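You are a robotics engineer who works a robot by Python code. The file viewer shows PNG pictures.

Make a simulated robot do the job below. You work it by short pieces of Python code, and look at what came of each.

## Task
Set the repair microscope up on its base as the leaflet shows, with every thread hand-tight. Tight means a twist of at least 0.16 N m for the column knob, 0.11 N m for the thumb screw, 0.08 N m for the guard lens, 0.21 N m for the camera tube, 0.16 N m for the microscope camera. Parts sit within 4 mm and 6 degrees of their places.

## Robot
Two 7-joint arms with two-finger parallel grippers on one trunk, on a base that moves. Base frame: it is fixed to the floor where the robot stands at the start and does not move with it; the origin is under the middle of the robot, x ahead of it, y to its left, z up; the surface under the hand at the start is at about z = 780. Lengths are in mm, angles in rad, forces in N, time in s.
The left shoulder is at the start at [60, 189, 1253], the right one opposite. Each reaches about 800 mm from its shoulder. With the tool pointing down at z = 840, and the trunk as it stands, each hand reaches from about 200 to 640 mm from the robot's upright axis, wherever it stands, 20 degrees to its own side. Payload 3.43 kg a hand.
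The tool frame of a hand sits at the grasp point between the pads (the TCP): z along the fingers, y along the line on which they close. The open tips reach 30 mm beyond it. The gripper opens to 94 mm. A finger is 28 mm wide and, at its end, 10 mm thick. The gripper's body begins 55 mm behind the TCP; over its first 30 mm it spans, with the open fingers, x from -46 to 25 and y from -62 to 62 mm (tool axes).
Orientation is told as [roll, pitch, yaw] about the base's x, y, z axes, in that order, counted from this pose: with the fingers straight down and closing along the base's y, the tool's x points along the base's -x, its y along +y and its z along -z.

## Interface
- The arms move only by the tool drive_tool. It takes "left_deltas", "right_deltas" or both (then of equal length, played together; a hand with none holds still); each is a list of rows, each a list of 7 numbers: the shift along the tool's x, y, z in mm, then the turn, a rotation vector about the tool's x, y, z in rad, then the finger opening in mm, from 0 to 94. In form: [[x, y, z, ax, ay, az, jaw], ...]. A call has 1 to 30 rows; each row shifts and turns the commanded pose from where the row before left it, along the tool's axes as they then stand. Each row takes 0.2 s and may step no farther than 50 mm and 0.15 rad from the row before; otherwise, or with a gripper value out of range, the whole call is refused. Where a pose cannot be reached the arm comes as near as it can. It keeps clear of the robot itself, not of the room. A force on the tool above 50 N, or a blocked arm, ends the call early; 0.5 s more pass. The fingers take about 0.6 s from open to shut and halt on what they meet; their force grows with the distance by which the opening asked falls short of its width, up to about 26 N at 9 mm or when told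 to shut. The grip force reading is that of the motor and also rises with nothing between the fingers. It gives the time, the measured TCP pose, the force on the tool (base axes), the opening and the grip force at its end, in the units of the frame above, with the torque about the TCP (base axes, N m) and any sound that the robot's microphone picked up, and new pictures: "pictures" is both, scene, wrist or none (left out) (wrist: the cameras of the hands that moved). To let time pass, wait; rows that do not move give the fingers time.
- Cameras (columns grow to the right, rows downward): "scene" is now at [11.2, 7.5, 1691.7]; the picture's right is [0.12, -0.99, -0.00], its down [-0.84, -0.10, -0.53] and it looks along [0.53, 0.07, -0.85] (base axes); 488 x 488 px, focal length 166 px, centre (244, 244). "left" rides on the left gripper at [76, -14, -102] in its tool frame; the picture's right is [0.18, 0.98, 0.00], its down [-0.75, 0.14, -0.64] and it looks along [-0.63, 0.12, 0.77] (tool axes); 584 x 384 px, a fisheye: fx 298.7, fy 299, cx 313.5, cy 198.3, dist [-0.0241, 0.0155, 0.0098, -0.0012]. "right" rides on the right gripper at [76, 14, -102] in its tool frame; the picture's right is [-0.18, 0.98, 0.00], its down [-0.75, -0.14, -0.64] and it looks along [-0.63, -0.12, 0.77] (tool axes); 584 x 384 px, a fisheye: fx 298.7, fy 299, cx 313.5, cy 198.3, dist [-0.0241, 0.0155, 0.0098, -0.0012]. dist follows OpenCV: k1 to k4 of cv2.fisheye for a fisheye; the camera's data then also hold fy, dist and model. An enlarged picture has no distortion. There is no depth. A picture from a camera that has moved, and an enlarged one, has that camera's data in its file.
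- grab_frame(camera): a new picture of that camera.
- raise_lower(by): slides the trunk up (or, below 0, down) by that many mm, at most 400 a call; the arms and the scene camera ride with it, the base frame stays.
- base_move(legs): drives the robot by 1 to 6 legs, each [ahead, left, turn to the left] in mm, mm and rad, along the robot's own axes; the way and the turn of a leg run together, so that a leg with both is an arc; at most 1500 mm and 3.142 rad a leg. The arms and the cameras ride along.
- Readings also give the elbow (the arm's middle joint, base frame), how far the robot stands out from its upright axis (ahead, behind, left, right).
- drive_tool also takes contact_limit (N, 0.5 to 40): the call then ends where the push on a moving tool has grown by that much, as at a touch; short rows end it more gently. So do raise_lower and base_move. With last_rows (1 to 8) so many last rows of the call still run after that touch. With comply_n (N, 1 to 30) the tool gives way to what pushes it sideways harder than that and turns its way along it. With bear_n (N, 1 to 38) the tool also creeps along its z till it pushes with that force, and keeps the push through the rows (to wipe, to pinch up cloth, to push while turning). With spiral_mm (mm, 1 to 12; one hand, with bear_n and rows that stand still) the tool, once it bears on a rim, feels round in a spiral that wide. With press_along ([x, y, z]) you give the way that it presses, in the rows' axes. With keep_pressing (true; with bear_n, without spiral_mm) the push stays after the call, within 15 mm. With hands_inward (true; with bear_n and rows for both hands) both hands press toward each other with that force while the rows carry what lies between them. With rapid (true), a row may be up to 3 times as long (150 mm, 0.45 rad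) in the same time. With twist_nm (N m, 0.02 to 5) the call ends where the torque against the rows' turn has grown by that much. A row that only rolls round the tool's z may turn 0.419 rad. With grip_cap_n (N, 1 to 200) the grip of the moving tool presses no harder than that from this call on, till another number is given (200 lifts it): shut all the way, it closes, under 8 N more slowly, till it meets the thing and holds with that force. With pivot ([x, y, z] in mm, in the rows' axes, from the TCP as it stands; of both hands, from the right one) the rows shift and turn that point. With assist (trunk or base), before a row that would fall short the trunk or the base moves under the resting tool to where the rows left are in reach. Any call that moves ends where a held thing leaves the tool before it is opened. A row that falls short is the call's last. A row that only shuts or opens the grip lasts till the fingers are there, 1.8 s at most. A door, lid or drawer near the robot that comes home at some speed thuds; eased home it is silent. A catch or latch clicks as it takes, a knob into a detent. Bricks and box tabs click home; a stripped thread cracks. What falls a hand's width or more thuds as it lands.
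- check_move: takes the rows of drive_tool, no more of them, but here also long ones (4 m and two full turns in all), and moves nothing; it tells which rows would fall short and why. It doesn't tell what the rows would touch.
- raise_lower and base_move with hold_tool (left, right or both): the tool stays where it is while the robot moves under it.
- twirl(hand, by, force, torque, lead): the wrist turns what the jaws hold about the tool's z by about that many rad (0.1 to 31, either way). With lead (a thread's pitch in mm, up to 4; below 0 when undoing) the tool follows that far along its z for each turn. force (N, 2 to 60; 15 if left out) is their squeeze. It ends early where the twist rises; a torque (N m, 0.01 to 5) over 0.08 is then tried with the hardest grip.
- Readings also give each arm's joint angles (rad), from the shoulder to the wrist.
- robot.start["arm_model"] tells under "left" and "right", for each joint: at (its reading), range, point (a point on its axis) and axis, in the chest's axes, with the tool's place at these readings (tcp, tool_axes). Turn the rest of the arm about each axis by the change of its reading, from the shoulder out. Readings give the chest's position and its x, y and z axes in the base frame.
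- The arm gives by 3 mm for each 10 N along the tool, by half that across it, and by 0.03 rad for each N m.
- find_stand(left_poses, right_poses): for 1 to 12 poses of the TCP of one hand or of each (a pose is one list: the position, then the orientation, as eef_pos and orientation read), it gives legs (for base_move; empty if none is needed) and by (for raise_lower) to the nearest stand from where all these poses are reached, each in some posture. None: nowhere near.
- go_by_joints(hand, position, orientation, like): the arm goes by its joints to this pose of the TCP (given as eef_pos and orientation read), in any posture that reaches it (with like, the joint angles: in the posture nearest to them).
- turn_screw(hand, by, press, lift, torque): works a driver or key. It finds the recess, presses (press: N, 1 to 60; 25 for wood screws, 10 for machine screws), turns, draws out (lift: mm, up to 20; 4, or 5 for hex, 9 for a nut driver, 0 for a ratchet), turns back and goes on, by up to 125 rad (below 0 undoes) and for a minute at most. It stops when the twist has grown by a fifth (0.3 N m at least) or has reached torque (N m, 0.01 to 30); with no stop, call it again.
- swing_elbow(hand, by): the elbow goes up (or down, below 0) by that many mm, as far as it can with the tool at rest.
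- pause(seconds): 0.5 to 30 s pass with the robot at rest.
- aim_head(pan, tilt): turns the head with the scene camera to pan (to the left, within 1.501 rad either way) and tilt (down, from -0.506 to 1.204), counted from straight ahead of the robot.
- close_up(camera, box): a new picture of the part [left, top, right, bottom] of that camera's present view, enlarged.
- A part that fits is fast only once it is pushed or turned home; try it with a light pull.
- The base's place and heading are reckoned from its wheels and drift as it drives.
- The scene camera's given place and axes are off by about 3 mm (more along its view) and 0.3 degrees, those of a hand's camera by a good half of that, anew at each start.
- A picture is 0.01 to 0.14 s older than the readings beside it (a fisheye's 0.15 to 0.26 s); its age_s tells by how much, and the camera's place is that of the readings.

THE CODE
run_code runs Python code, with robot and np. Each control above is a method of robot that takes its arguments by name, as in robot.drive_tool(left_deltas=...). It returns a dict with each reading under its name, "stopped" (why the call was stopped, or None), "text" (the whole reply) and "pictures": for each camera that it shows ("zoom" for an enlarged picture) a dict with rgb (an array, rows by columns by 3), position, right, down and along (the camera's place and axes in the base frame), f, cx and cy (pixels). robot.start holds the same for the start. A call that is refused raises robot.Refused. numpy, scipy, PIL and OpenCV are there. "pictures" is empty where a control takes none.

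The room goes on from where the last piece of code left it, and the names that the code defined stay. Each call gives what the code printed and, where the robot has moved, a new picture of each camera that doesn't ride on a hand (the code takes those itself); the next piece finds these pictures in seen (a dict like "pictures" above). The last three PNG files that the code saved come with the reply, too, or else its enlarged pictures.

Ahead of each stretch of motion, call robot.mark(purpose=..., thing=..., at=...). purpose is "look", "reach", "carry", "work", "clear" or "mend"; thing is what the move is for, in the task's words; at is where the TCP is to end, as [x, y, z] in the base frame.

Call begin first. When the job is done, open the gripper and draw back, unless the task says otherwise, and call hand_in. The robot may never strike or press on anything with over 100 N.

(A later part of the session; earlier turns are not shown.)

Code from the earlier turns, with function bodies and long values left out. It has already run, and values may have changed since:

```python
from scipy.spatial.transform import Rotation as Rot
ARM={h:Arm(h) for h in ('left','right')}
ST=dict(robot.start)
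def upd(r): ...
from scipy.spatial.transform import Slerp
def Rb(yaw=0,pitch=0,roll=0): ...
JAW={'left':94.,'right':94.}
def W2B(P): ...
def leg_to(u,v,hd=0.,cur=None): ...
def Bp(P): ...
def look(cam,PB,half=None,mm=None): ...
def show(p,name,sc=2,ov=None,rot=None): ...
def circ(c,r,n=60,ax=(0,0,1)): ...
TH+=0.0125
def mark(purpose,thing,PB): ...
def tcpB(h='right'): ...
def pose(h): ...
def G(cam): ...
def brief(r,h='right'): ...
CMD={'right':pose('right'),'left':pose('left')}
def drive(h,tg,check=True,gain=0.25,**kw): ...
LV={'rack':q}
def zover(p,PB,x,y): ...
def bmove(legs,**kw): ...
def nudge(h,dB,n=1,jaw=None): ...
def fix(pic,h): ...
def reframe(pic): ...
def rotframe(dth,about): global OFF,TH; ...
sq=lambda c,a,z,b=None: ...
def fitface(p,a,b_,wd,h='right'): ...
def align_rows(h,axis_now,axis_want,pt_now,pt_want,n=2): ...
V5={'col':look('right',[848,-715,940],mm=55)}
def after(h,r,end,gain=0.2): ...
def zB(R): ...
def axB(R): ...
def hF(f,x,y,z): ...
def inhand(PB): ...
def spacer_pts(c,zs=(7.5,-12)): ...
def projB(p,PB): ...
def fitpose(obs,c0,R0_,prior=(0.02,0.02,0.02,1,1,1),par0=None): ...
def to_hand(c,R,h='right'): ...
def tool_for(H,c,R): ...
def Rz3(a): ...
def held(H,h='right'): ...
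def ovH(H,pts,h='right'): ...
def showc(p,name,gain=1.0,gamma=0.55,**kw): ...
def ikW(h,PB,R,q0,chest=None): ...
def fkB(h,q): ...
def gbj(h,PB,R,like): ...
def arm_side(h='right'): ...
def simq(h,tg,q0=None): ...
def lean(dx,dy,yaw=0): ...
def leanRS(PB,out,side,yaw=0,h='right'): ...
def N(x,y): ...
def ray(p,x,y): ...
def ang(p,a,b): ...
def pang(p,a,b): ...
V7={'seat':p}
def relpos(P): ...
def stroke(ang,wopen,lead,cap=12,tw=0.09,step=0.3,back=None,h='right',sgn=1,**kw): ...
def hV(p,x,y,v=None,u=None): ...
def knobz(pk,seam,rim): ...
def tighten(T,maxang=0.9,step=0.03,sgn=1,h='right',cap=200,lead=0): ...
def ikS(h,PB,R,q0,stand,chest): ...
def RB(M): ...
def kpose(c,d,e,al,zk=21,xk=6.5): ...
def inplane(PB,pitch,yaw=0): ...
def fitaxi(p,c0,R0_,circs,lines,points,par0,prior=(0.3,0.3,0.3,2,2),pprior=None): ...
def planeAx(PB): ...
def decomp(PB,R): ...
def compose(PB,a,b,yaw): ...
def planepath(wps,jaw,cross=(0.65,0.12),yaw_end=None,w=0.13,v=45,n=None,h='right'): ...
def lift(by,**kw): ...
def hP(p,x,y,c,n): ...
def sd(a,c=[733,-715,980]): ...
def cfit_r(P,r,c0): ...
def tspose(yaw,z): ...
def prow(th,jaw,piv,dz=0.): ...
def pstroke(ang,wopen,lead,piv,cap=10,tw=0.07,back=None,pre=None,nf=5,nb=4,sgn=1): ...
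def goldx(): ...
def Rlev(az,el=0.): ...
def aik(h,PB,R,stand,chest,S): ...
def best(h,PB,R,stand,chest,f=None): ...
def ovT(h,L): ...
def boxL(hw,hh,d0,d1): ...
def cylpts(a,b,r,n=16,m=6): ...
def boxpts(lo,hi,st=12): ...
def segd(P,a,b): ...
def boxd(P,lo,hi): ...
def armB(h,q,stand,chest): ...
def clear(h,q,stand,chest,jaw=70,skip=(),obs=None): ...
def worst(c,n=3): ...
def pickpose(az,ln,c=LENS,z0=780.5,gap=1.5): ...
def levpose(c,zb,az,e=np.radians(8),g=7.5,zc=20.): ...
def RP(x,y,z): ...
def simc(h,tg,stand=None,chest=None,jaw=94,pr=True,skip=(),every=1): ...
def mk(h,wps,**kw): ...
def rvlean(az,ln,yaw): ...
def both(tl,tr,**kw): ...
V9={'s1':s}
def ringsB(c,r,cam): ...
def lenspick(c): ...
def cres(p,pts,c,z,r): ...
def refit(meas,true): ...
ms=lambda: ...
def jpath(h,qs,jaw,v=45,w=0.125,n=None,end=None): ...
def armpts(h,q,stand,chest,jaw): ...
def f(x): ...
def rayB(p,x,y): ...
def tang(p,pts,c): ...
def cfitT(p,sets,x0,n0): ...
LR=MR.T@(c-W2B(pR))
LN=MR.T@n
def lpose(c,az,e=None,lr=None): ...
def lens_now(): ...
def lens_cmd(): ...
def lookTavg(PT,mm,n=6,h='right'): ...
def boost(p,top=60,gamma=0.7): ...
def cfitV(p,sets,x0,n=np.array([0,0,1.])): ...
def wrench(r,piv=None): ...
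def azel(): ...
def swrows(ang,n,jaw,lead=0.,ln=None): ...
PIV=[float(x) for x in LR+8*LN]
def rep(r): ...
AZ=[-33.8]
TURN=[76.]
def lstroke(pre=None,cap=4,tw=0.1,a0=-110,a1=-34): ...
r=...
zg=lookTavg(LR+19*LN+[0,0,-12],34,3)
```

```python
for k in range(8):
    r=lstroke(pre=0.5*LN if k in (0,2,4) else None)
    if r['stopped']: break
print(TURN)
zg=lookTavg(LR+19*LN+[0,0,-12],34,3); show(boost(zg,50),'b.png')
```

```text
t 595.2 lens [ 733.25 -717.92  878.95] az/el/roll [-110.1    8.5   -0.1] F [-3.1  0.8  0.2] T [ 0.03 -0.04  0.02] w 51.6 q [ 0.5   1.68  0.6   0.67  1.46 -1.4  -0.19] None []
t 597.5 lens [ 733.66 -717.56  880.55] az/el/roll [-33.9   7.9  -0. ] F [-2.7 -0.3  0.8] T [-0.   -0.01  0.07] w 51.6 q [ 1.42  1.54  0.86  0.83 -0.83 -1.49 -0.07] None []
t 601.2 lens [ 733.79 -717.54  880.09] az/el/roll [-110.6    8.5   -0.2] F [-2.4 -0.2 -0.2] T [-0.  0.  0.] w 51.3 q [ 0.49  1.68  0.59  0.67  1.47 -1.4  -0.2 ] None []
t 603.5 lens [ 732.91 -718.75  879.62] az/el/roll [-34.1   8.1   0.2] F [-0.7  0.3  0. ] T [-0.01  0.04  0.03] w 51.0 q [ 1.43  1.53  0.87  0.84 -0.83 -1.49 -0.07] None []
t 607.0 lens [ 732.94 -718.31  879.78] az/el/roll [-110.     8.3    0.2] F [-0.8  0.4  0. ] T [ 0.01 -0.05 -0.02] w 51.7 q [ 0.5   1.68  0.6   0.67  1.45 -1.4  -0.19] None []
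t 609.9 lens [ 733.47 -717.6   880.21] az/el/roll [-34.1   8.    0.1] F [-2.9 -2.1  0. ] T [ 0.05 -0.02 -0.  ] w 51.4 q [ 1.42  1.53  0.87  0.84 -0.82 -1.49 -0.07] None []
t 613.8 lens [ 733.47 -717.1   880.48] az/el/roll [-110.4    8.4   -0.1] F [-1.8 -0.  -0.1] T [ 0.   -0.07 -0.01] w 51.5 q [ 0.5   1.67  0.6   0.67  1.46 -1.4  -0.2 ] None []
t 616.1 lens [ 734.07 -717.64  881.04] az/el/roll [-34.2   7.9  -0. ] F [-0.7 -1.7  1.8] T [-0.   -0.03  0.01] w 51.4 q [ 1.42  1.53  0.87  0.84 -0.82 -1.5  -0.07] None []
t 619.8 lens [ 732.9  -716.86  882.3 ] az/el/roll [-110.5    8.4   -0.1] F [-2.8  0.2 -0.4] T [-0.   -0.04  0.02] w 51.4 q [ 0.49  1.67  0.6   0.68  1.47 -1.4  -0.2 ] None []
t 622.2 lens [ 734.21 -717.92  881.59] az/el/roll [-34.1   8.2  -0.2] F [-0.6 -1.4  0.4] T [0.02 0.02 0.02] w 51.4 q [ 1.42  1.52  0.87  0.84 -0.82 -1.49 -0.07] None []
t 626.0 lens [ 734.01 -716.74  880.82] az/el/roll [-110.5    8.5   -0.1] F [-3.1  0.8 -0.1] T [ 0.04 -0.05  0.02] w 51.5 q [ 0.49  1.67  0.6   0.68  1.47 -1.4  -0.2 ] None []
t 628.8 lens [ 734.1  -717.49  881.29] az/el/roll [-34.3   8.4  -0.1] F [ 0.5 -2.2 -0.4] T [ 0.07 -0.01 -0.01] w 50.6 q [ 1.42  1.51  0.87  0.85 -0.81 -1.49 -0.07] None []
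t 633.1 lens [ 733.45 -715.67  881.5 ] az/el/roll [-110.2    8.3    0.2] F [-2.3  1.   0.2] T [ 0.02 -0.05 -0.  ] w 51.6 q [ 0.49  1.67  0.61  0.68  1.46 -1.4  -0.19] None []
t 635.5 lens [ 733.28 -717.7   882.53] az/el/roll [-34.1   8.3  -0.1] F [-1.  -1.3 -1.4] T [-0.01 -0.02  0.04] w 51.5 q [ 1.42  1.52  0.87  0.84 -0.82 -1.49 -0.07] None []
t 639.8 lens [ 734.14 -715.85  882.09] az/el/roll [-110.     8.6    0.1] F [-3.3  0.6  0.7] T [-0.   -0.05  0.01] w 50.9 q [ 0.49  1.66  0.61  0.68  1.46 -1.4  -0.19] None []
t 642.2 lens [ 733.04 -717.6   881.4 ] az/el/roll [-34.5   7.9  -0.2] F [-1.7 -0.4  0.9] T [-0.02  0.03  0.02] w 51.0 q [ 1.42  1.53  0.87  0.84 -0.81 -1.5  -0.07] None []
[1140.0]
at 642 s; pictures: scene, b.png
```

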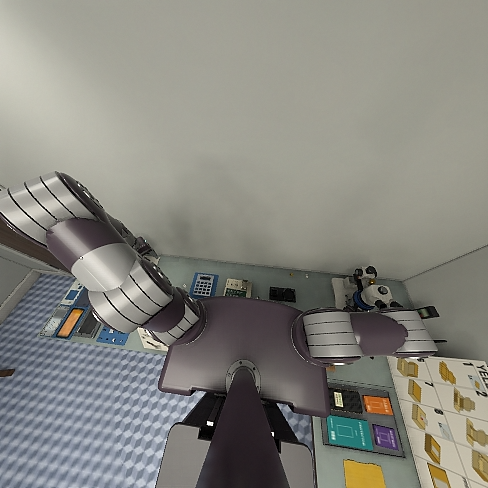

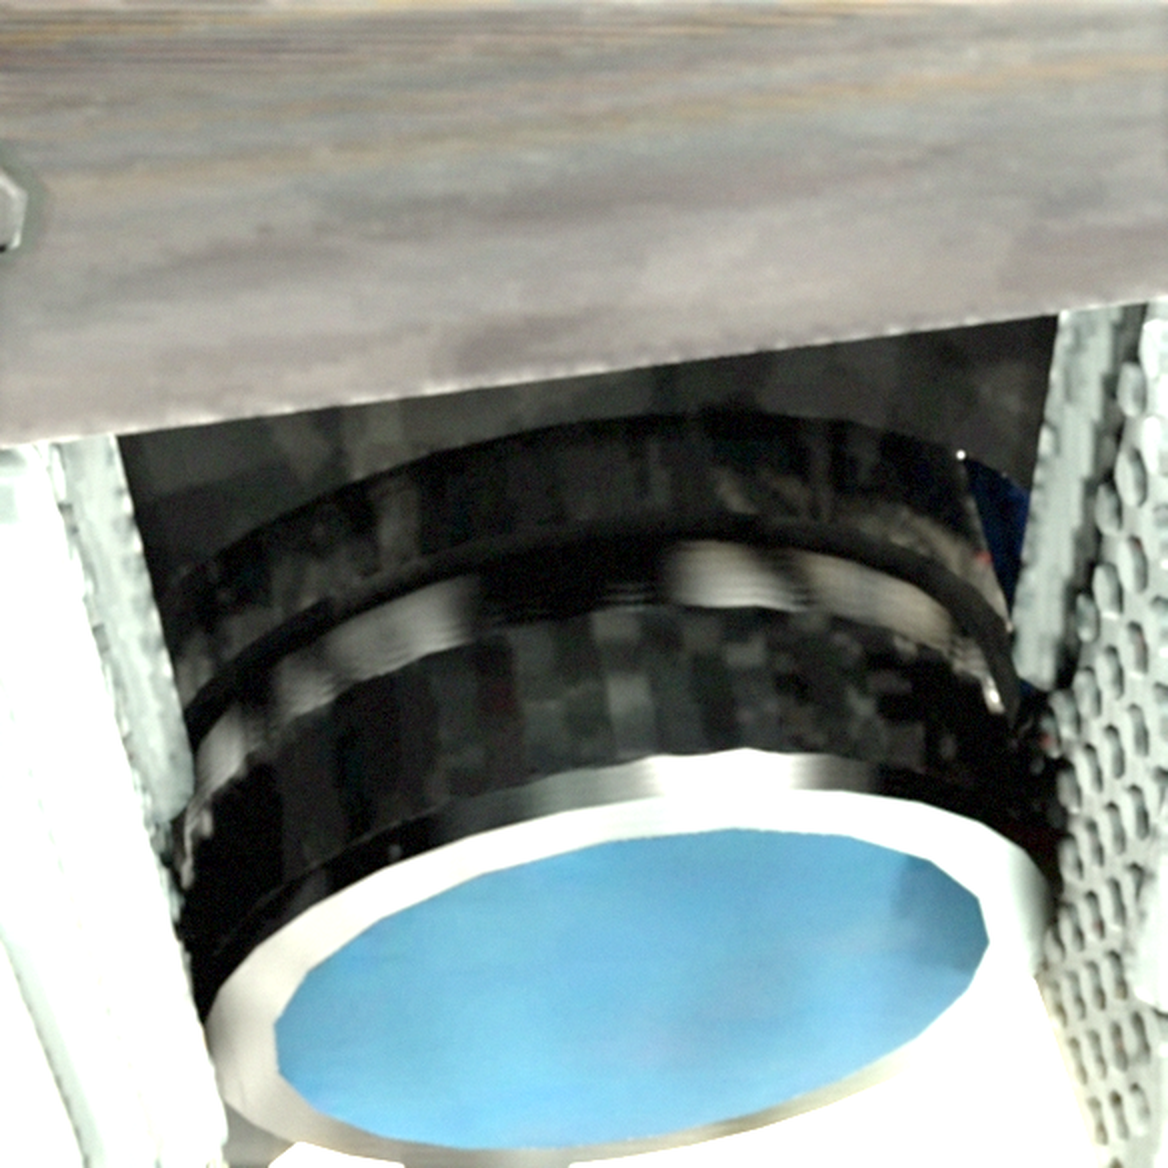

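```python
for k in range(7):
    r=lstroke(pre=np.array(nudge('right',[-0.5,-0.1,0])[0][:3]) if k==0 else None,tw=0.09)
    if r['stopped'] or wrench(r)[1][2]<-0.08: break
print(TURN)
zg=lookTavg(LR+19*LN+[0,0,-12],34,3); show(boost(zg,50),'b.png')
```

```text
t 646.8 lens [ 733.68 -716.68  881.1 ] az/el/roll [-110.4    8.5   -0.1] F [-0.1  1.4  0.5] T [ 0.   -0.03 -0.01] w 51.4 q [ 0.49  1.67  0.61  0.68  1.46 -1.4  -0.19] None []
t 649.1 lens [ 733.34 -717.53  881.67] az/el/roll [-34.2   8.1   0.1] F [-0.9 -1.   1.5] T [0.   0.01 0.03] w 51.4 q [ 1.42  1.52  0.87  0.84 -0.82 -1.5  -0.07] None []
t 652.6 lens [ 732.71 -716.81  880.5 ] az/el/roll [-110.5    8.5   -0.2] F [-1.2 -0.5  0.4] T [ 0.04 -0.04  0.01] w 51.3 q [ 0.49  1.67  0.6   0.67  1.46 -1.4  -0.2 ] None []
t 654.9 lens [ 733.93 -717.59  882.16] az/el/roll [-34.4   8.3   0.1] F [-0.1 -1.7  2. ] T [0.   0.   0.04] w 50.8 q [ 1.42  1.52  0.87  0.84 -0.82 -1.49 -0.07] None []
t 658.7 lens [ 732.99 -716.65  881.38] az/el/roll [-110.1    8.2    0.2] F [ 0.3  0.8 -0.4] T [-0.   -0.01 -0.03] w 51.5 q [ 0.5   1.67  0.61  0.67  1.45 -1.4  -0.18] None []
t 661.0 lens [ 733.12 -717.43  880.53] az/el/roll [-34.    8.1   0. ] F [ 0.2 -0.6  0.6] T [0.06 0.03 0.03] w 51.3 q [ 1.43  1.53  0.87  0.84 -0.83 -1.49 -0.07] None []
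t 664.5 lens [ 732.59 -717.83  881.61] az/el/roll [-110.2    8.3   -0.1] F [-0.2  0.5  0.3] T [-0.   -0.05 -0.03] w 51.8 q [ 0.5   1.67  0.61  0.68  1.46 -1.4  -0.19] None []
t 666.5 lens [ 732.35 -717.6   880.49] az/el/roll [-56.8   8.7   0.3] F [-1.5 -1.1 -1.4] T [ 0.02  0.02 -0.06] w 51.3 q [ 1.08  1.49  0.96  0.9  -0.09 -1.63 -0.01] stopped in row 8 (right hand): the torque grew by the amount asked; the commanded pose is now the measured one []
[np.float64(1421.156569241694)]
at 666 s; pictures: scene, b.png
```

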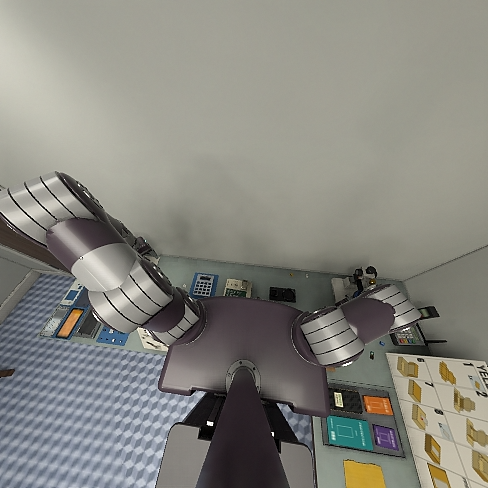

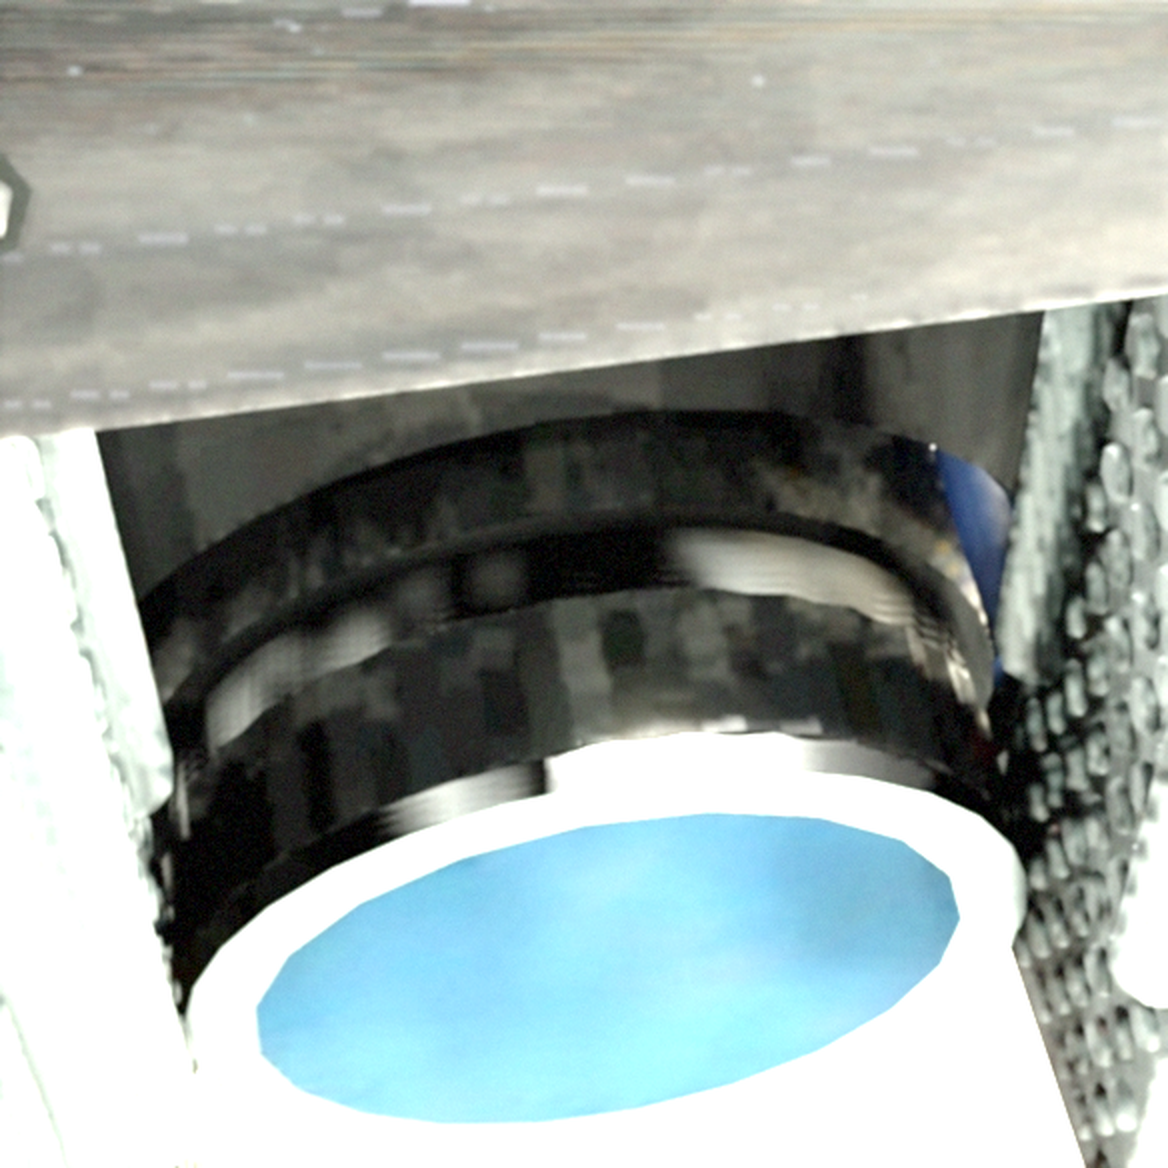

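```python
def tz(n=1):
    return wrench(ST)[1][2]
r=upd(robot.drive_tool(right_deltas=[[0]*7],grip_cap_n=14)); rep(r)
for k in range(8):
    r=upd(robot.drive_tool(right_deltas=swrows(0.03,2,0),pivot=PIV)); CMD['right']=pose('right'); rep(r)
    if -wrench(r)[1][2]>0.135 or azel()[0]>-36: break
```

```text
t 666.9 lens [ 731.74 -717.43  880.5 ] az/el/roll [-56.9   8.6   0.3] F [-1.2 -0.8  0.8] T [ 0.15 -0.06 -0.01] w 50.2 q [ 1.08  1.49  0.96  0.9  -0.09 -1.63 -0.01] None []
t 667.6 lens [ 732.97 -717.76  879.88] az/el/roll [-55.5   8.7   0.3] F [0.2 1.  0. ] T [-0.04 -0.02 -0.16] w 50.2 q [ 1.1   1.49  0.96  0.9  -0.14 -1.63 -0.02] None []
at 668 s; pictures: scene
```

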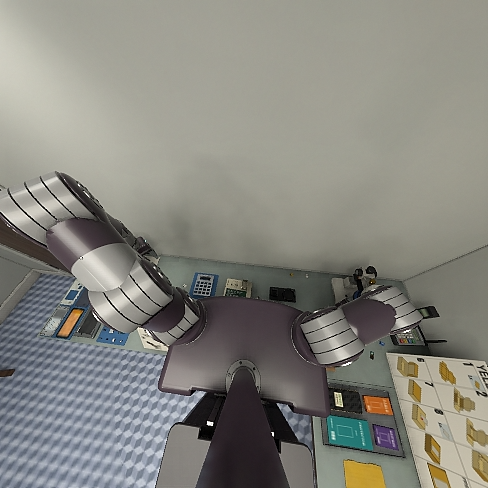

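```python
for k in range(2):
    r=upd(robot.drive_tool(right_deltas=[[0]*7])); rep(r)
show(V7['eyep'],'a.png'); show(V5['eyep'],'b.png')
```

```text
t 667.8 lens [ 732.95 -717.81  879.88] az/el/roll [-55.5   8.7   0.3] F [-1.4  1.3  1. ] T [-0.01  0.04 -0.15] w 50.2 q [ 1.1   1.49  0.96  0.9  -0.14 -1.63 -0.02] None []
t 668.6 lens [ 733.09 -717.68  879.88] az/el/roll [-55.5   8.7   0.3] F [-3.3 -0.7  0.1] T [ 0.07 -0.07 -0.12] w 50.2 q [ 1.1   1.49  0.96  0.9  -0.13 -1.63 -0.02] None []
at 669 s; pictures: scene, a.png, b.png
```

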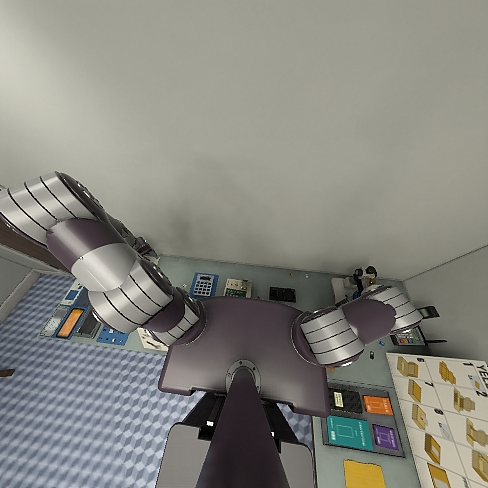

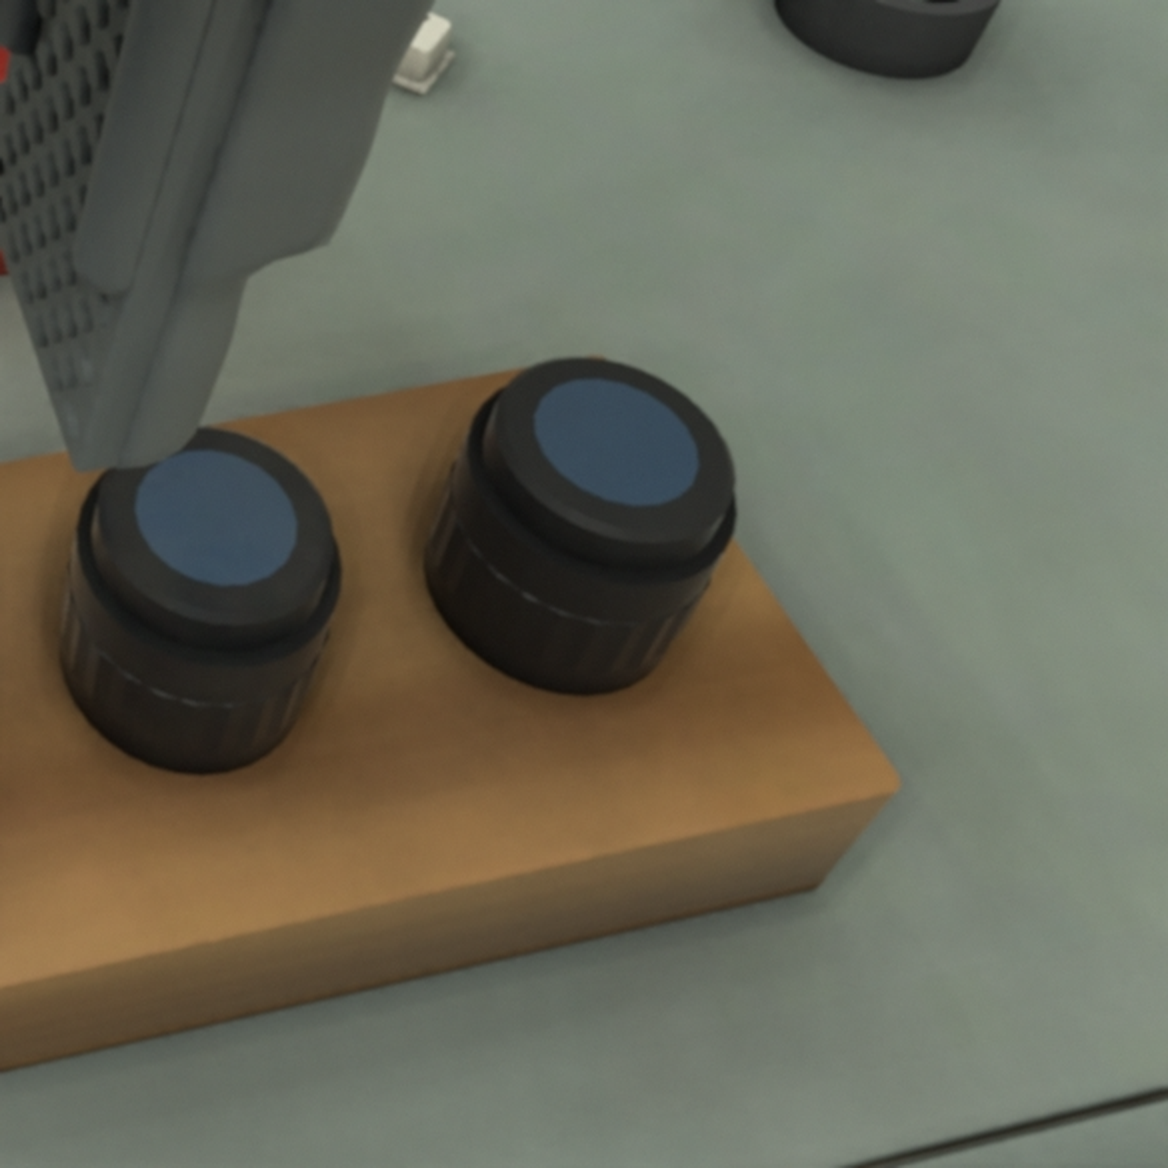

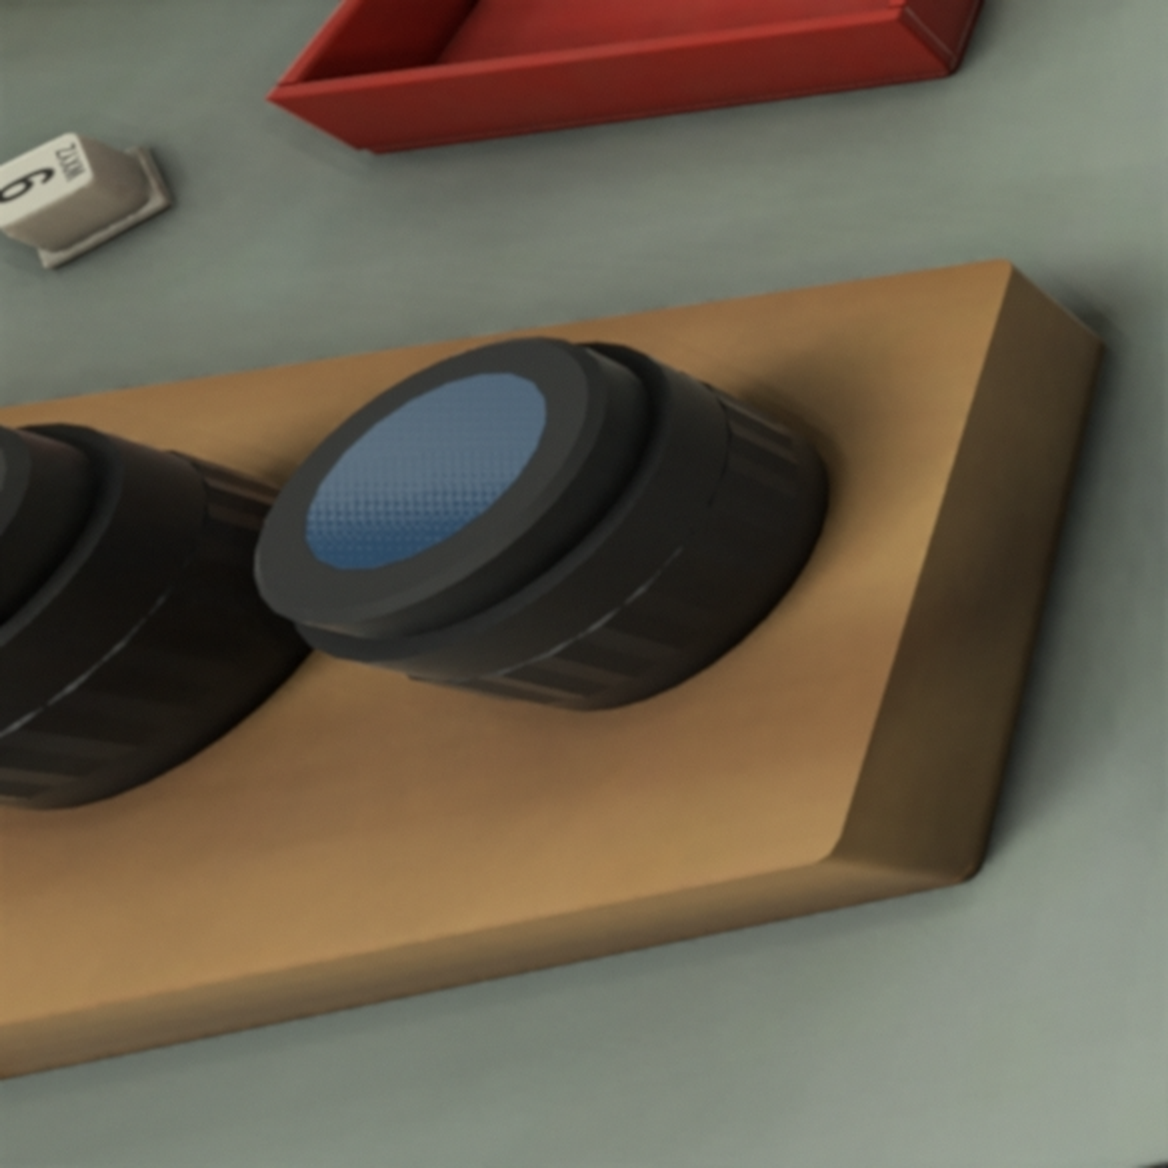

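```python
TA=np.array([-1,0,1.])/np.sqrt(2)
def tubeR(roll,ta=None):
    "tool along the tube (pointing in); roll 0: camera below/in front, closing along v"
    z=-(TA if ta is None else ta); y=np.array([0,1.,0]); y=y-z*(y@z); y/=np.linalg.norm(y); x=np.cross(y,z)
    return RB(np.c_[x,y,z]@Rot.from_euler('z',roll).as_matrix())
print(axB(tubeR(0)))
def sols(h,P,R,st,chest,f=None,mar=0.08):
    L=[(S,)+s for S in np.arange(1.2,3.9,0.04) for s in aik(h,P,R,st,chest,S) if s[1]>mar and (f is None or f(s[0]))]
    if not L: return None
    b=max(L,key=lambda s:s[2]); return (round(L[0][0],2),round(L[-1][0],2),np.round(b[1],2),round(b[2],2))
for st,chest in [((235,-155,0),1315),((200,-155,0),1315),((235,-155,0),1380)]:
    print(st,chest)
    for nm,P,yw in [('e1',(454,-490,840),-70),('e2',(454,-543,840),-70),('e1up',(454,-490,900),-70),('cupA',(576,-688,812),-50),('cupB',(448,-122,812),30),('cupBup',(448,-122,1000),30)]:
        print('  ',nm,sols('right',np.array(P,float),Rb(np.radians(yw)),st,chest,lambda q:abs(q[4])<1))
    for v in (-684,-746):
      for d in (33,90):
        P=np.array([666,v,1052])+d*TA
        print('   tube',v,d,'J6>0',sols('right',P,tubeR(np.radians(90)),st,chest,lambda q:q[5]>0),'J6<0',sols('right',P,tubeR(np.radians(90)),st,chest,lambda q:q[5]<0))
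```

```text
[[-0.71  0.    0.71]
 [ 0.    1.   -0.  ]
 [-0.71  0.   -0.71]]
(235, -155, 0) 1315
   e1 (np.float64(3.24), np.float64(3.64), array([ 0.75,  1.09,  0.78,  1.65,  0.  , -0.38,  0.47]), np.float64(0.88))
   e2 (np.float64(3.08), np.float64(3.48), array([ 0.91,  1.12,  0.69,  1.6 ,  0.  , -0.26,  0.31]), np.float64(0.97))
   e1up (np.float64(3.2), np.float64(3.64), array([ 0.75,  0.83,  0.84,  1.8 ,  0.  , -0.34,  0.47]), np.float64(0.76))
   cupA (np.float64(2.48), np.float64(2.76), array([ 0.89,  1.58,  0.15,  1.03, -0.  ,  0.38, -0.02]), np.float64(0.58))
   cupB (np.float64(3.04), np.float64(3.44), array([-0.97,  1.24,  0.62,  1.5 , -0.01, -0.22,  0.46]), np.float64(1.03))
   cupBup (np.float64(2.84), np.float64(3.28), array([-0.97,  0.42,  0.85,  1.85,  0.07,  0.02,  0.38]), np.float64(0.72))
   tube -684 33 J6>0 (np.float64(2.4), np.float64(2.84), array([ 1.04,  0.54,  0.85,  1.29,  1.58,  0.65, -0.89]), np.float64(0.31)) J6<0 (np.float64(2.4), np.float64(2.84), array([ 1.04,  0.69,  0.54,  1.53, -1.46, -0.66,  2.12]), np.float64(0.88))
   tube -684 90 J6>0 (np.float64(2.4), np.float64(2.8), array([ 1.13,  0.6 ,  0.44,  1.73,  1.59,  0.69, -1.01]), np.float64(0.27)) J6<0 (np.float64(2.4), np.float64(2.8), array([ 1.13,  0.6 ,  0.44,  1.73, -1.55, -0.69,  2.13]), np.float64(0.84))
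   tube -746 33 J6>0 (np.float64(2.2), np.float64(2.64), array([ 1.11,  0.96,  0.18,  1.5 ,  1.47,  0.69, -0.83]), np.float64(0.27)) J6<0 (np.float64(2.24), np.float64(2.64), array([ 1.11,  0.96,  0.18,  1.5 , -1.67, -0.69,  2.32]), np.float64(0.63))
   tube -746 90 J6>0 (np.float64(2.24), np.float64(2.64), array([ 1.19,  0.9 ,  0.03,  1.71,  1.4 ,  0.73, -0.83]), np.float64(0.23)) J6<0 (np.float64(2.2), np.float64(2.64), array([ 1.19,  0.74,  0.36,  1.5 , -1.78, -0.74,  2.37]), np.float64(0.64))
(200, -155, 0) 1315
   e1 (np.float64(3.12), np.float64(3.56), array([ 0.65,  1.11,  0.71,  1.62,  0.  , -0.3 ,  0.57]), np.float64(0.95))
   e2 (np.float64(3.0), np.float64(3.4), array([ 0.81,  1.12,  0.67,  1.53,  0.  , -0.18,  0.41]), np.float64(0.99))
   e1up (np.float64(3.12), np.float64(3.52), array([ 0.65,  0.86,  0.77,  1.77,  0.  , -0.26,  0.57]), np.float64(0.8))
   cupA (np.float64(2.4), np.float64(2.64), array([ 0.83,  1.63,  0.17,  0.84, -0.  ,  0.5 ,  0.04]), np.float64(0.46))
   cupB (np.float64(2.96), np.float64(3.36), array([-0.87,  1.23,  0.64,  1.41, -0.01, -0.14,  0.36]), np.float64(1.02))
   cupBup (np.float64(2.76), np.float64(3.2), array([-0.87,  0.5 ,  0.75,  1.83,  0.02,  0.06,  0.32]), np.float64(0.73))
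   tube -684 33 J6>0 (np.float64(2.32), np.float64(2.76), array([ 0.97,  0.61,  0.78,  1.25,  1.59,  0.62, -0.82]), np.float64(0.34)) J6<0 (np.float64(2.32), np.float64(2.76), array([ 0.97,  0.77,  0.44,  1.51, -1.44, -0.63,  2.18]), np.float64(0.82))
   tube -684 90 J6>0 (np.float64(2.36), np.float64(2.76), array([ 1.05,  0.55,  0.59,  1.55,  1.57,  0.66, -0.89]), np.float64(0.3)) J6<0 (np.float64(2.36), np.float64(2.76), array([ 1.05,  0.65,  0.39,  1.68, -1.52, -0.66,  2.19]), np.float64(0.81))
   tube -746 33 J6>0 (np.float64(2.16), np.float64(2.6), array([ 1.04,  1.1 , -0.03,  1.53,  1.47,  0.66, -0.76]), np.float64(0.3)) J6<0 (np.float64(2.24), np.float64(2.6), array([ 1.04,  0.93,  0.33,  1.3 , -1.72, -0.66,  2.45]), np.float64(0.55))
   tube -746 90 J6>0 (np.float64(2.16), np.float64(2.6), array([ 1.12,  0.97, -0.05,  1.68,  1.41,  0.7 , -0.76]), np.float64(0.26)) J6<0 (np.float64(2.2), np.float64(2.6), array([ 1.12,  0.78,  0.33,  1.45, -1.78, -0.71,  2.44]), np.float64(0.56))
(235, -155, 0) 1380
   e1 (np.float64(3.2), np.float64(3.6), array([ 0.75,  1.38,  0.66,  1.48,  0.  , -0.38,  0.47]), np.float64(1.0))
   e2 (np.float64(3.04), np.float64(3.48), array([ 0.91,  1.39,  0.58,  1.43,  0.  , -0.26,  0.31]), np.float64(1.03))
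   e1up (np.float64(3.24), np.float64(3.64), array([ 0.75,  1.11,  0.78,  1.63,  0.  , -0.38,  0.47]), np.float64(0.88))
   cupA (np.float64(2.48), np.float64(2.64), array([ 0.89,  1.87,  0.11,  0.65, -0.  ,  0.5 , -0.02]), np.float64(0.46))
   cupB (np.float64(2.92), np.float64(3.4), array([-0.97,  1.48,  0.59,  1.25, -0.01, -0.18,  0.46]), np.float64(1.04))
   cupBup (np.float64(2.96), np.float64(3.4), array([-0.97,  0.68,  0.85,  1.72, -0.02, -0.1 ,  0.46]), np.float64(0.81))
   tube -684 33 J6>0 (np.float64(2.48), np.float64(2.92), array([ 1.04,  0.63,  1.12,  0.93,  1.58,  0.65, -0.89]), np.float64(0.31)) J6<0 (np.float64(2.48), np.float64(2.92), array([ 1.04,  0.86,  0.6 ,  1.38, -1.36, -0.67,  2.  ]), np.float64(1.01))
   tube -684 90 J6>0 (np.float64(2.52), np.float64(2.92), array([ 1.13,  0.54,  0.93,  1.29,  1.59,  0.69, -1.01]), np.float64(0.27)) J6<0 (np.float64(2.52), np.float64(2.92), array([ 1.13,  0.69,  0.64,  1.51, -1.45, -0.7 ,  2.  ]), np.float64(1.0))
   tube -746 33 J6>0 (np.float64(2.32), np.float64(2.72), array([ 1.11,  1.15,  0.16,  1.41,  1.57,  0.68, -0.95]), np.float64(0.28)) J6<0 (np.float64(2.32), np.float64(2.72), array([ 1.11,  1.03,  0.42,  1.23, -1.62, -0.69,  2.25]), np.float64(0.75))
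   tube -746 90 J6>0 (np.float64(2.28), np.float64(2.72), array([ 1.19,  0.96,  0.27,  1.49,  1.49,  0.72, -0.95]), np.float64(0.24)) J6<0 (np.float64(2.28), np.float64(2.72), array([ 1.19,  0.85,  0.5 ,  1.33, -1.7 , -0.72,  2.25]), np.float64(0.75))
at 669 s; pictures: none, as the robot has not moved
```

```python
def jpath(h,qs,jaw,v=45,w=0.125,n=None,end=None,start=None,ease0=True,ease1=True):
    "rows along straight joint-space legs (corners smoothed); start=(q,p,R,jaw)"
    q0,p0,R0_,j0=(np.array(ST[h+'_joint angles']),CMD[h][0],CMD[h][1],JAW[h]) if start is None else start
    Qs=np.array([q0]+[np.array(q,float) for q in qs])
    D=np.concatenate([np.linspace(Qs[i],Qs[i+1],100,endpoint=False) for i in range(len(qs))]+[Qs[-1:]])
    k=20; Dp=np.r_[2*D[0]-D[k:0:-1],D,2*D[-1]-D[-2:-k-2:-1]]; D=np.array([np.convolve(Dp[:,j],np.ones(2*k+1)/(2*k+1),'valid') for j in range(7)]).T
    Rc=Rot.from_euler('z',ST['robot x, y, heading'][2]).as_matrix(); ch=np.array(ST['chest position'])
    F=[ARM[h].fk(q,True)[:2] for q in D]; Pp=np.array([Rc@f[0]+ch for f in F]); Rr=Rot.from_matrix([Rc@f[1] for f in F])
    t=np.linspace(0,1,len(D))[:,None]; e0=p0-Pp[0]; r0=(Rot.from_matrix(R0_)*Rr[0].inv()).as_rotvec()
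    e1=np.zeros(3) if end is None else Bp(end[0])-Pp[-1]; r1=np.zeros(3) if end is None else (Rot.from_matrix(end[1])*Rr[-1].inv()).as_rotvec()
    Pp=Pp+(1-t)*e0+t*e1; Rr=Rot.from_rotvec((1-t)*r0+t*r1)*Rr
    c=np.maximum(np.linalg.norm(np.diff(Pp,axis=0),axis=1)/v,(Rr[:-1].inv()*Rr[1:]).magnitude()/w); s=np.r_[0,np.cumsum(c+1e-9)]
    if n is None: n=int(np.ceil(s[-1]+0.5*ease0+1.0*ease1))
    wt=np.ones(n)
    if ease0: wt[0]=0.5
    if ease1: wt[-1]=0.35; wt[-2]=0.75
    ts=np.minimum(np.cumsum(wt)/wt.sum()*s[-1],s[-1]); sl=Slerp(s,Rr)
    return [(np.array([np.interp(x,s,Pp[:,j]) for j in range(3)]),sl([x]).as_matrix()[0],float(j0+(jaw-j0)*min(1,2*x/s[-1]))) for x in ts]
def stand_now():
    x,y,hh=ST['robot x, y, heading']; b=W2B([x,y]); return (b[0],b[1],hh-TH)
def cont(h,tg): 
    q=simq(h,tg)[-1,:7]; return (q,tg[-1][0],tg[-1][1],tg[-1][2])
def qat(h,P,R,f=None,S=None,st=None):
    st=stand_now() if st is None else st; ch=ST['chest position'][2]
    if S is None: return best(h,P,R,st,ch,f)[0]
    L=[s for s in aik(h,P,R,st,ch,S) if f is None or f(s[0])]; return max(L,key=lambda s:s[1])[0]
CMD['right']=pose('right'); JAW['right']=66
p0=tcpB('right'); M=axB(CMD['right'][1])
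Pa=p0-55*M[:,2]; Pb,Rb_=p0-75*M[:,2]+[12,8,22],Rb(np.radians(-60),-np.radians(76))
t1=mk('right',[(Pa,CMD['right'][1],66),(Pb,Rb_,66)],v=22,blend=12,ease=False)
Pe=RP(214,-335,915); Re=Rb(np.radians(-70))
qe=qat('right',Pe,Re,lambda q:abs(q[4])<1); print(qe)
t2=jpath('right',[qe],46,end=(Pe,Re),start=cont('right',t1),ease0=False)
tg=t1+t2; Q=simc('right',tg,skip=())
```

```text
[ 0.77  0.76  0.87  1.84  0.   -0.33  0.45]
0 [ 710. -684.  882.] [ 1.11  1.48  0.99  0.92 -0.14 -1.67 -0.03] [0.] [('ring', 4, 'f2'), ('table', 11, 'cam')]
1 [ 700. -670.  885.] [ 1.12  1.47  1.03  0.95 -0.15 -1.72 -0.04] [0.] [('ring', 4, 't2'), ('table', 14, 'cam')]
2 [ 691. -655.  889.] [ 1.13  1.45  1.07  0.98 -0.16 -1.77 -0.05] [0.] [('ring', 2, 't2'), ('tray', 10, 'cam')]
3 [ 690. -642.  900.] [ 1.05  1.36  1.13  1.07 -0.05 -1.78 -0.02] [0.] [('ring', 9, 't2'), ('tray', 22, 'cam')]
4 [ 690. -630.  913.] [ 0.95  1.26  1.17  1.16  0.1  -1.78  0.04] [0.] [('ring', 17, 't2'), ('tray', 40, 'cam')]
5 [ 698. -629.  901.] [ 0.93  1.22  1.15  1.22  0.09 -1.65  0.08] [0.] [('ring', 11, 't2'), ('tray', 47, 'cam')]
6 [ 705. -625.  892.] [ 0.91  1.17  1.13  1.27  0.09 -1.52  0.12] [0.] [('ring', 15, 't2'), ('tray', 56, 'cam')]
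7 [ 709. -618.  884.] [ 0.89  1.12  1.11  1.33  0.08 -1.39  0.15] [0.] [('ring', 28, 't2'), ('base', 54, 't2')]
8 [ 712. -608.  878.] [ 0.88  1.07  1.08  1.39  0.07 -1.26  0.19] [0.] [('ring', 41, 't2'), ('base', 46, 't2')]
9 [ 712. -596.  874.] [ 0.86  1.03  1.06  1.45  0.06 -1.12  0.23] [0.] [('base', 43, 't2'), ('ring', 54, 't2')]
10 [ 710. -582.  874.] [ 0.84  0.98  1.03  1.51  0.06 -0.99  0.27] [0.] [('base', 51, 't2'), ('table', 56, 't2')]
11 [ 706. -566.  875.] [ 0.82  0.93  1.01  1.57  0.05 -0.86  0.3 ] [0.] [('table', 58, 't2'), ('base', 61, 't2')]
12 [ 699. -549.  880.] [ 0.8   0.89  0.98  1.63  0.04 -0.73  0.34] [0.] [('table', 63, 't2'), ('base', 75, 't2')]
13 [ 690. -530.  888.] [ 0.79  0.84  0.95  1.69  0.03 -0.59  0.38] [0.] [('tray', 72, 't2'), ('table', 73, 't2')]
14 [ 679. -511.  899.] [ 0.77  0.79  0.92  1.75  0.02 -0.46  0.42] [0.] [('tray', 75, 't2'), ('table', 86, 't2')]
15 [ 670. -496.  910.] [ 0.76  0.76  0.9   1.8   0.01 -0.36  0.45] [0.] [('tray', 81, 't2'), ('table', 98, 't2')]
16 [ 665. -489.  915.] [ 0.75  0.74  0.89  1.82  0.   -0.31  0.47] [0.] [('tray', 86, 't2'), ('holder', 102, 't1')]
at 669 s; pictures: none, as the robot has not moved
```

```python
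Pa=p0-58*M[:,2]+[0,0,-1]; Pb,Rb_=p0-80*M[:,2]+[14,10,20],Rb(np.radians(-60),-np.radians(70))
tg=mk('right',[(Pa,CMD['right'][1],66),(Pb,Rb_,60),(Pe,Re,46)],v=24,blend=14); Q=simc('right',tg)
```

```text
0 [ 714. -690.  881.] [ 1.1   1.49  0.98  0.91 -0.13 -1.65 -0.03] [0.1] [('ring', 4, 'f2'), ('table', 10, 'cam')]
1 [ 701. -671.  884.] [ 1.12  1.47  1.03  0.94 -0.15 -1.72 -0.04] [0.] [('ring', 4, 't2'), ('table', 13, 'cam')]
2 [ 690. -652.  889.] [ 1.13  1.45  1.08  0.98 -0.16 -1.78 -0.05] [0.] [('ring', 4, 't2'), ('tray', 8, 'cam')]
3 [ 689. -635.  902.] [ 1.02  1.28  1.15  1.14 -0.   -1.74  0.  ] [0.1] [('ring', 14, 't2'), ('tray', 32, 'cam')]
4 [ 688. -619.  911.] [ 0.91  1.15  1.19  1.29  0.13 -1.65  0.07] [0.] [('ring', 25, 't2'), ('head', 52, 't2')]
5 [ 686. -604.  912.] [ 0.86  1.05  1.19  1.4   0.18 -1.54  0.11] [0.] [('ring', 38, 't2'), ('head', 65, 't2')]
6 [ 683. -590.  912.] [ 0.82  0.97  1.18  1.51  0.2  -1.42  0.15] [0.] [('ring', 52, 't2'), ('head', 78, 't2')]
7 [ 681. -576.  913.] [ 0.79  0.9   1.16  1.6   0.22 -1.28  0.18] [0.] [('ring', 67, 't2'), ('base', 88, 't2')]
8 [ 678. -562.  913.] [ 0.76  0.84  1.12  1.68  0.22 -1.13  0.21] [0.] [('ring', 83, 't2'), ('base', 96, 't2')]
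9 [ 676. -547.  913.] [ 0.75  0.79  1.08  1.74  0.21 -0.98  0.24] [0.] [('tray', 93, 't2'), ('table', 99, 't2')]
10 [ 673. -533.  914.] [ 0.74  0.76  1.03  1.79  0.19 -0.82  0.27] [0.] [('tray', 86, 't2'), ('table', 99, 't2')]
11 [ 670. -519.  914.] [ 0.74  0.74  0.98  1.82  0.16 -0.65  0.3 ] [0.] [('tray', 84, 't2'), ('table', 100, 't2')]
12 [ 668. -505.  915.] [ 0.74  0.73  0.93  1.83  0.11 -0.49  0.36] [0.] [('tray', 85, 't2'), ('table', 102, 't2')]
13 [ 666. -494.  915.] [ 0.75  0.74  0.9   1.83  0.05 -0.37  0.42] [0.] [('tray', 86, 't2'), ('table', 104, 't2')]
14 [ 665. -489.  915.] [ 0.75  0.74  0.89  1.82  0.   -0.31  0.47] [0.] [('tray', 86, 't2'), ('holder', 102, 't1')]
at 669 s; pictures: none, as the robot has not moved
```

```python
c0=lens_now(); Pq,Rq=lpose(c0,-69,e=np.radians(8.6)); Mq=axB(Rq)
Pa=Pq-58*Mq[:,2]+[0,0,-0.5]; Pb,Rb_=Pq-82*Mq[:,2]+[2,2,18],Rb(np.radians(-70),-np.radians(70))
tg=[(CMD['right'][0],CMD['right'][1],66)]+mk('right',[(Pa,Rq,66),(Pb,Rb_,60),(Pe,Re,46)],v=24,blend=14); Q=simc('right',tg[:7])
print(np.round([ (axB(b).T@(c0-W2B(a)))[1:] for a,b,_ in tg[:5]],1))
mark('clear','guard lens',Pe)
r=drive('right',tg,grip_cap_n=200); brief(r)
zs=look('scene',[734,-715,900],mm=200); show(zs,'a.png')
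mark('reach','eyepiece',[454,-490,840])
r=bmove([leg_to(240,-155,0)])
show(G('right'),'b.png',ov=[circ([454,-490,845],15),circ([454,-543,845],15)])
```

```text
0 [ 720. -699.  879.] [ 1.1   1.5   0.95  0.89 -0.13 -1.62 -0.02] [0.] [('ring', 4, 'f2'), ('table', 9, 'cam')]
1 [ 717. -688.  881.] [ 1.04  1.49  0.98  0.91 -0.02 -1.66 -0.  ] [0.] [('ring', 4, 'f2'), ('table', 10, 'cam')]
2 [ 711. -666.  884.] [ 0.9   1.47  1.02  0.94  0.2  -1.71  0.06] [0.] [('ring', 4, 't2'), ('table', 13, 'cam')]
3 [ 705. -645.  889.] [ 0.74  1.45  1.06  0.97  0.45 -1.72  0.15] [0.1] [('ring', 4, 't2'), ('table', 18, 'cam')]
4 [ 700. -628.  901.] [ 0.68  1.29  1.13  1.12  0.51 -1.65  0.2 ] [0.] [('ring', 17, 't2'), ('table', 46, 'cam')]
5 [ 696. -614.  909.] [ 0.64  1.14  1.17  1.27  0.53 -1.55  0.23] [0.] [('ring', 30, 't2'), ('head', 57, 't2')]
6 [ 693. -600.  910.] [ 0.63  1.04  1.18  1.38  0.51 -1.44  0.25] [0.] [('ring', 42, 't2'), ('head', 69, 't2')]
[[ 0.1 22.4]
 [-2.  33.4]
 [-3.2 55.9]
 [-0.2 78.2]
 [-0.5 97.2]]
t=672.7 right B=[ 665.46 -488.16  915.4 ] eul=[ -0.11   0.06 -69.49] F=[-0.7  -0.16 -0.1 ] T=[ 0.02 -0.02  0.  ] w=45.7 g=0.1 q=[ 0.75  0.71  0.93  1.8   0.01 -0.3   0.45] chest=1315.4 stopped=None
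    stops so far : 1
t 675.0 stopped None robot at [ 239.29 -155.21] heading 0.01
at 675 s; pictures: scene, a.png, b.png
```

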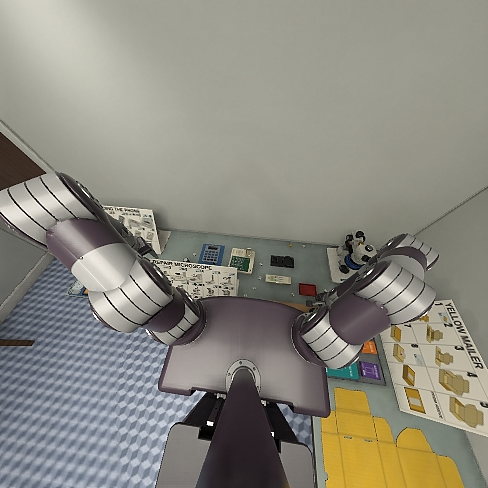

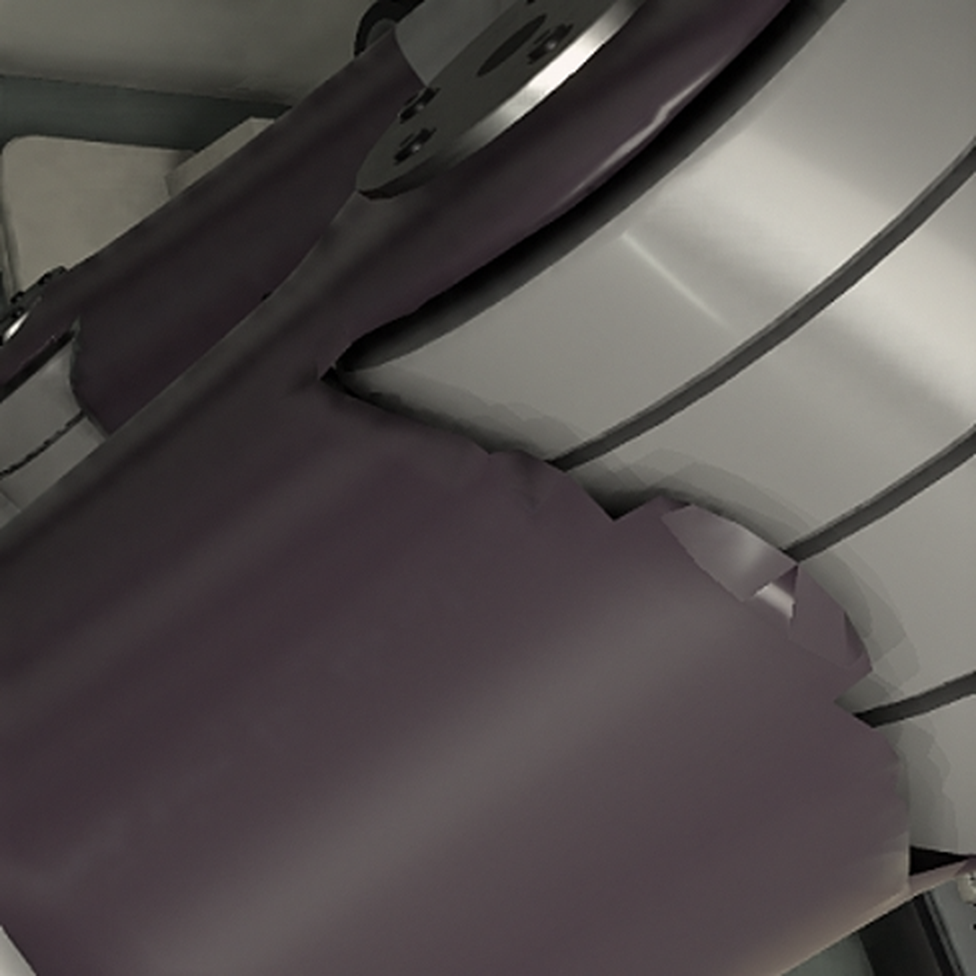

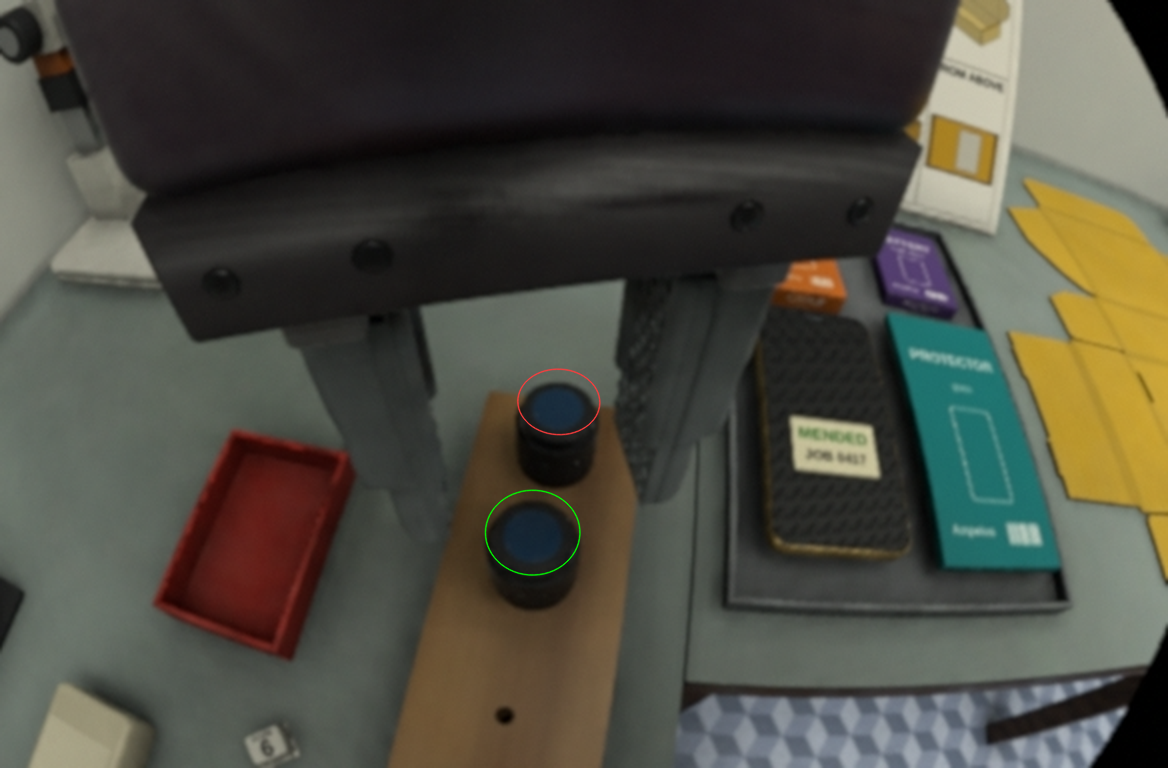

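```python
ze=look('right',[454,-512,828],mm=60); showc(ze,'a.png',gamma=0.7); V9['ep']=ze
zs=look('scene',[720,-715,920],mm=170); show(zs,'b.png'); V9['mic']=zs
print(LV.keys() if isinstance(LV,dict) else len(LV))
```

```text
dict_keys(['rack'])
at 675 s; pictures: a.png, b.png
```

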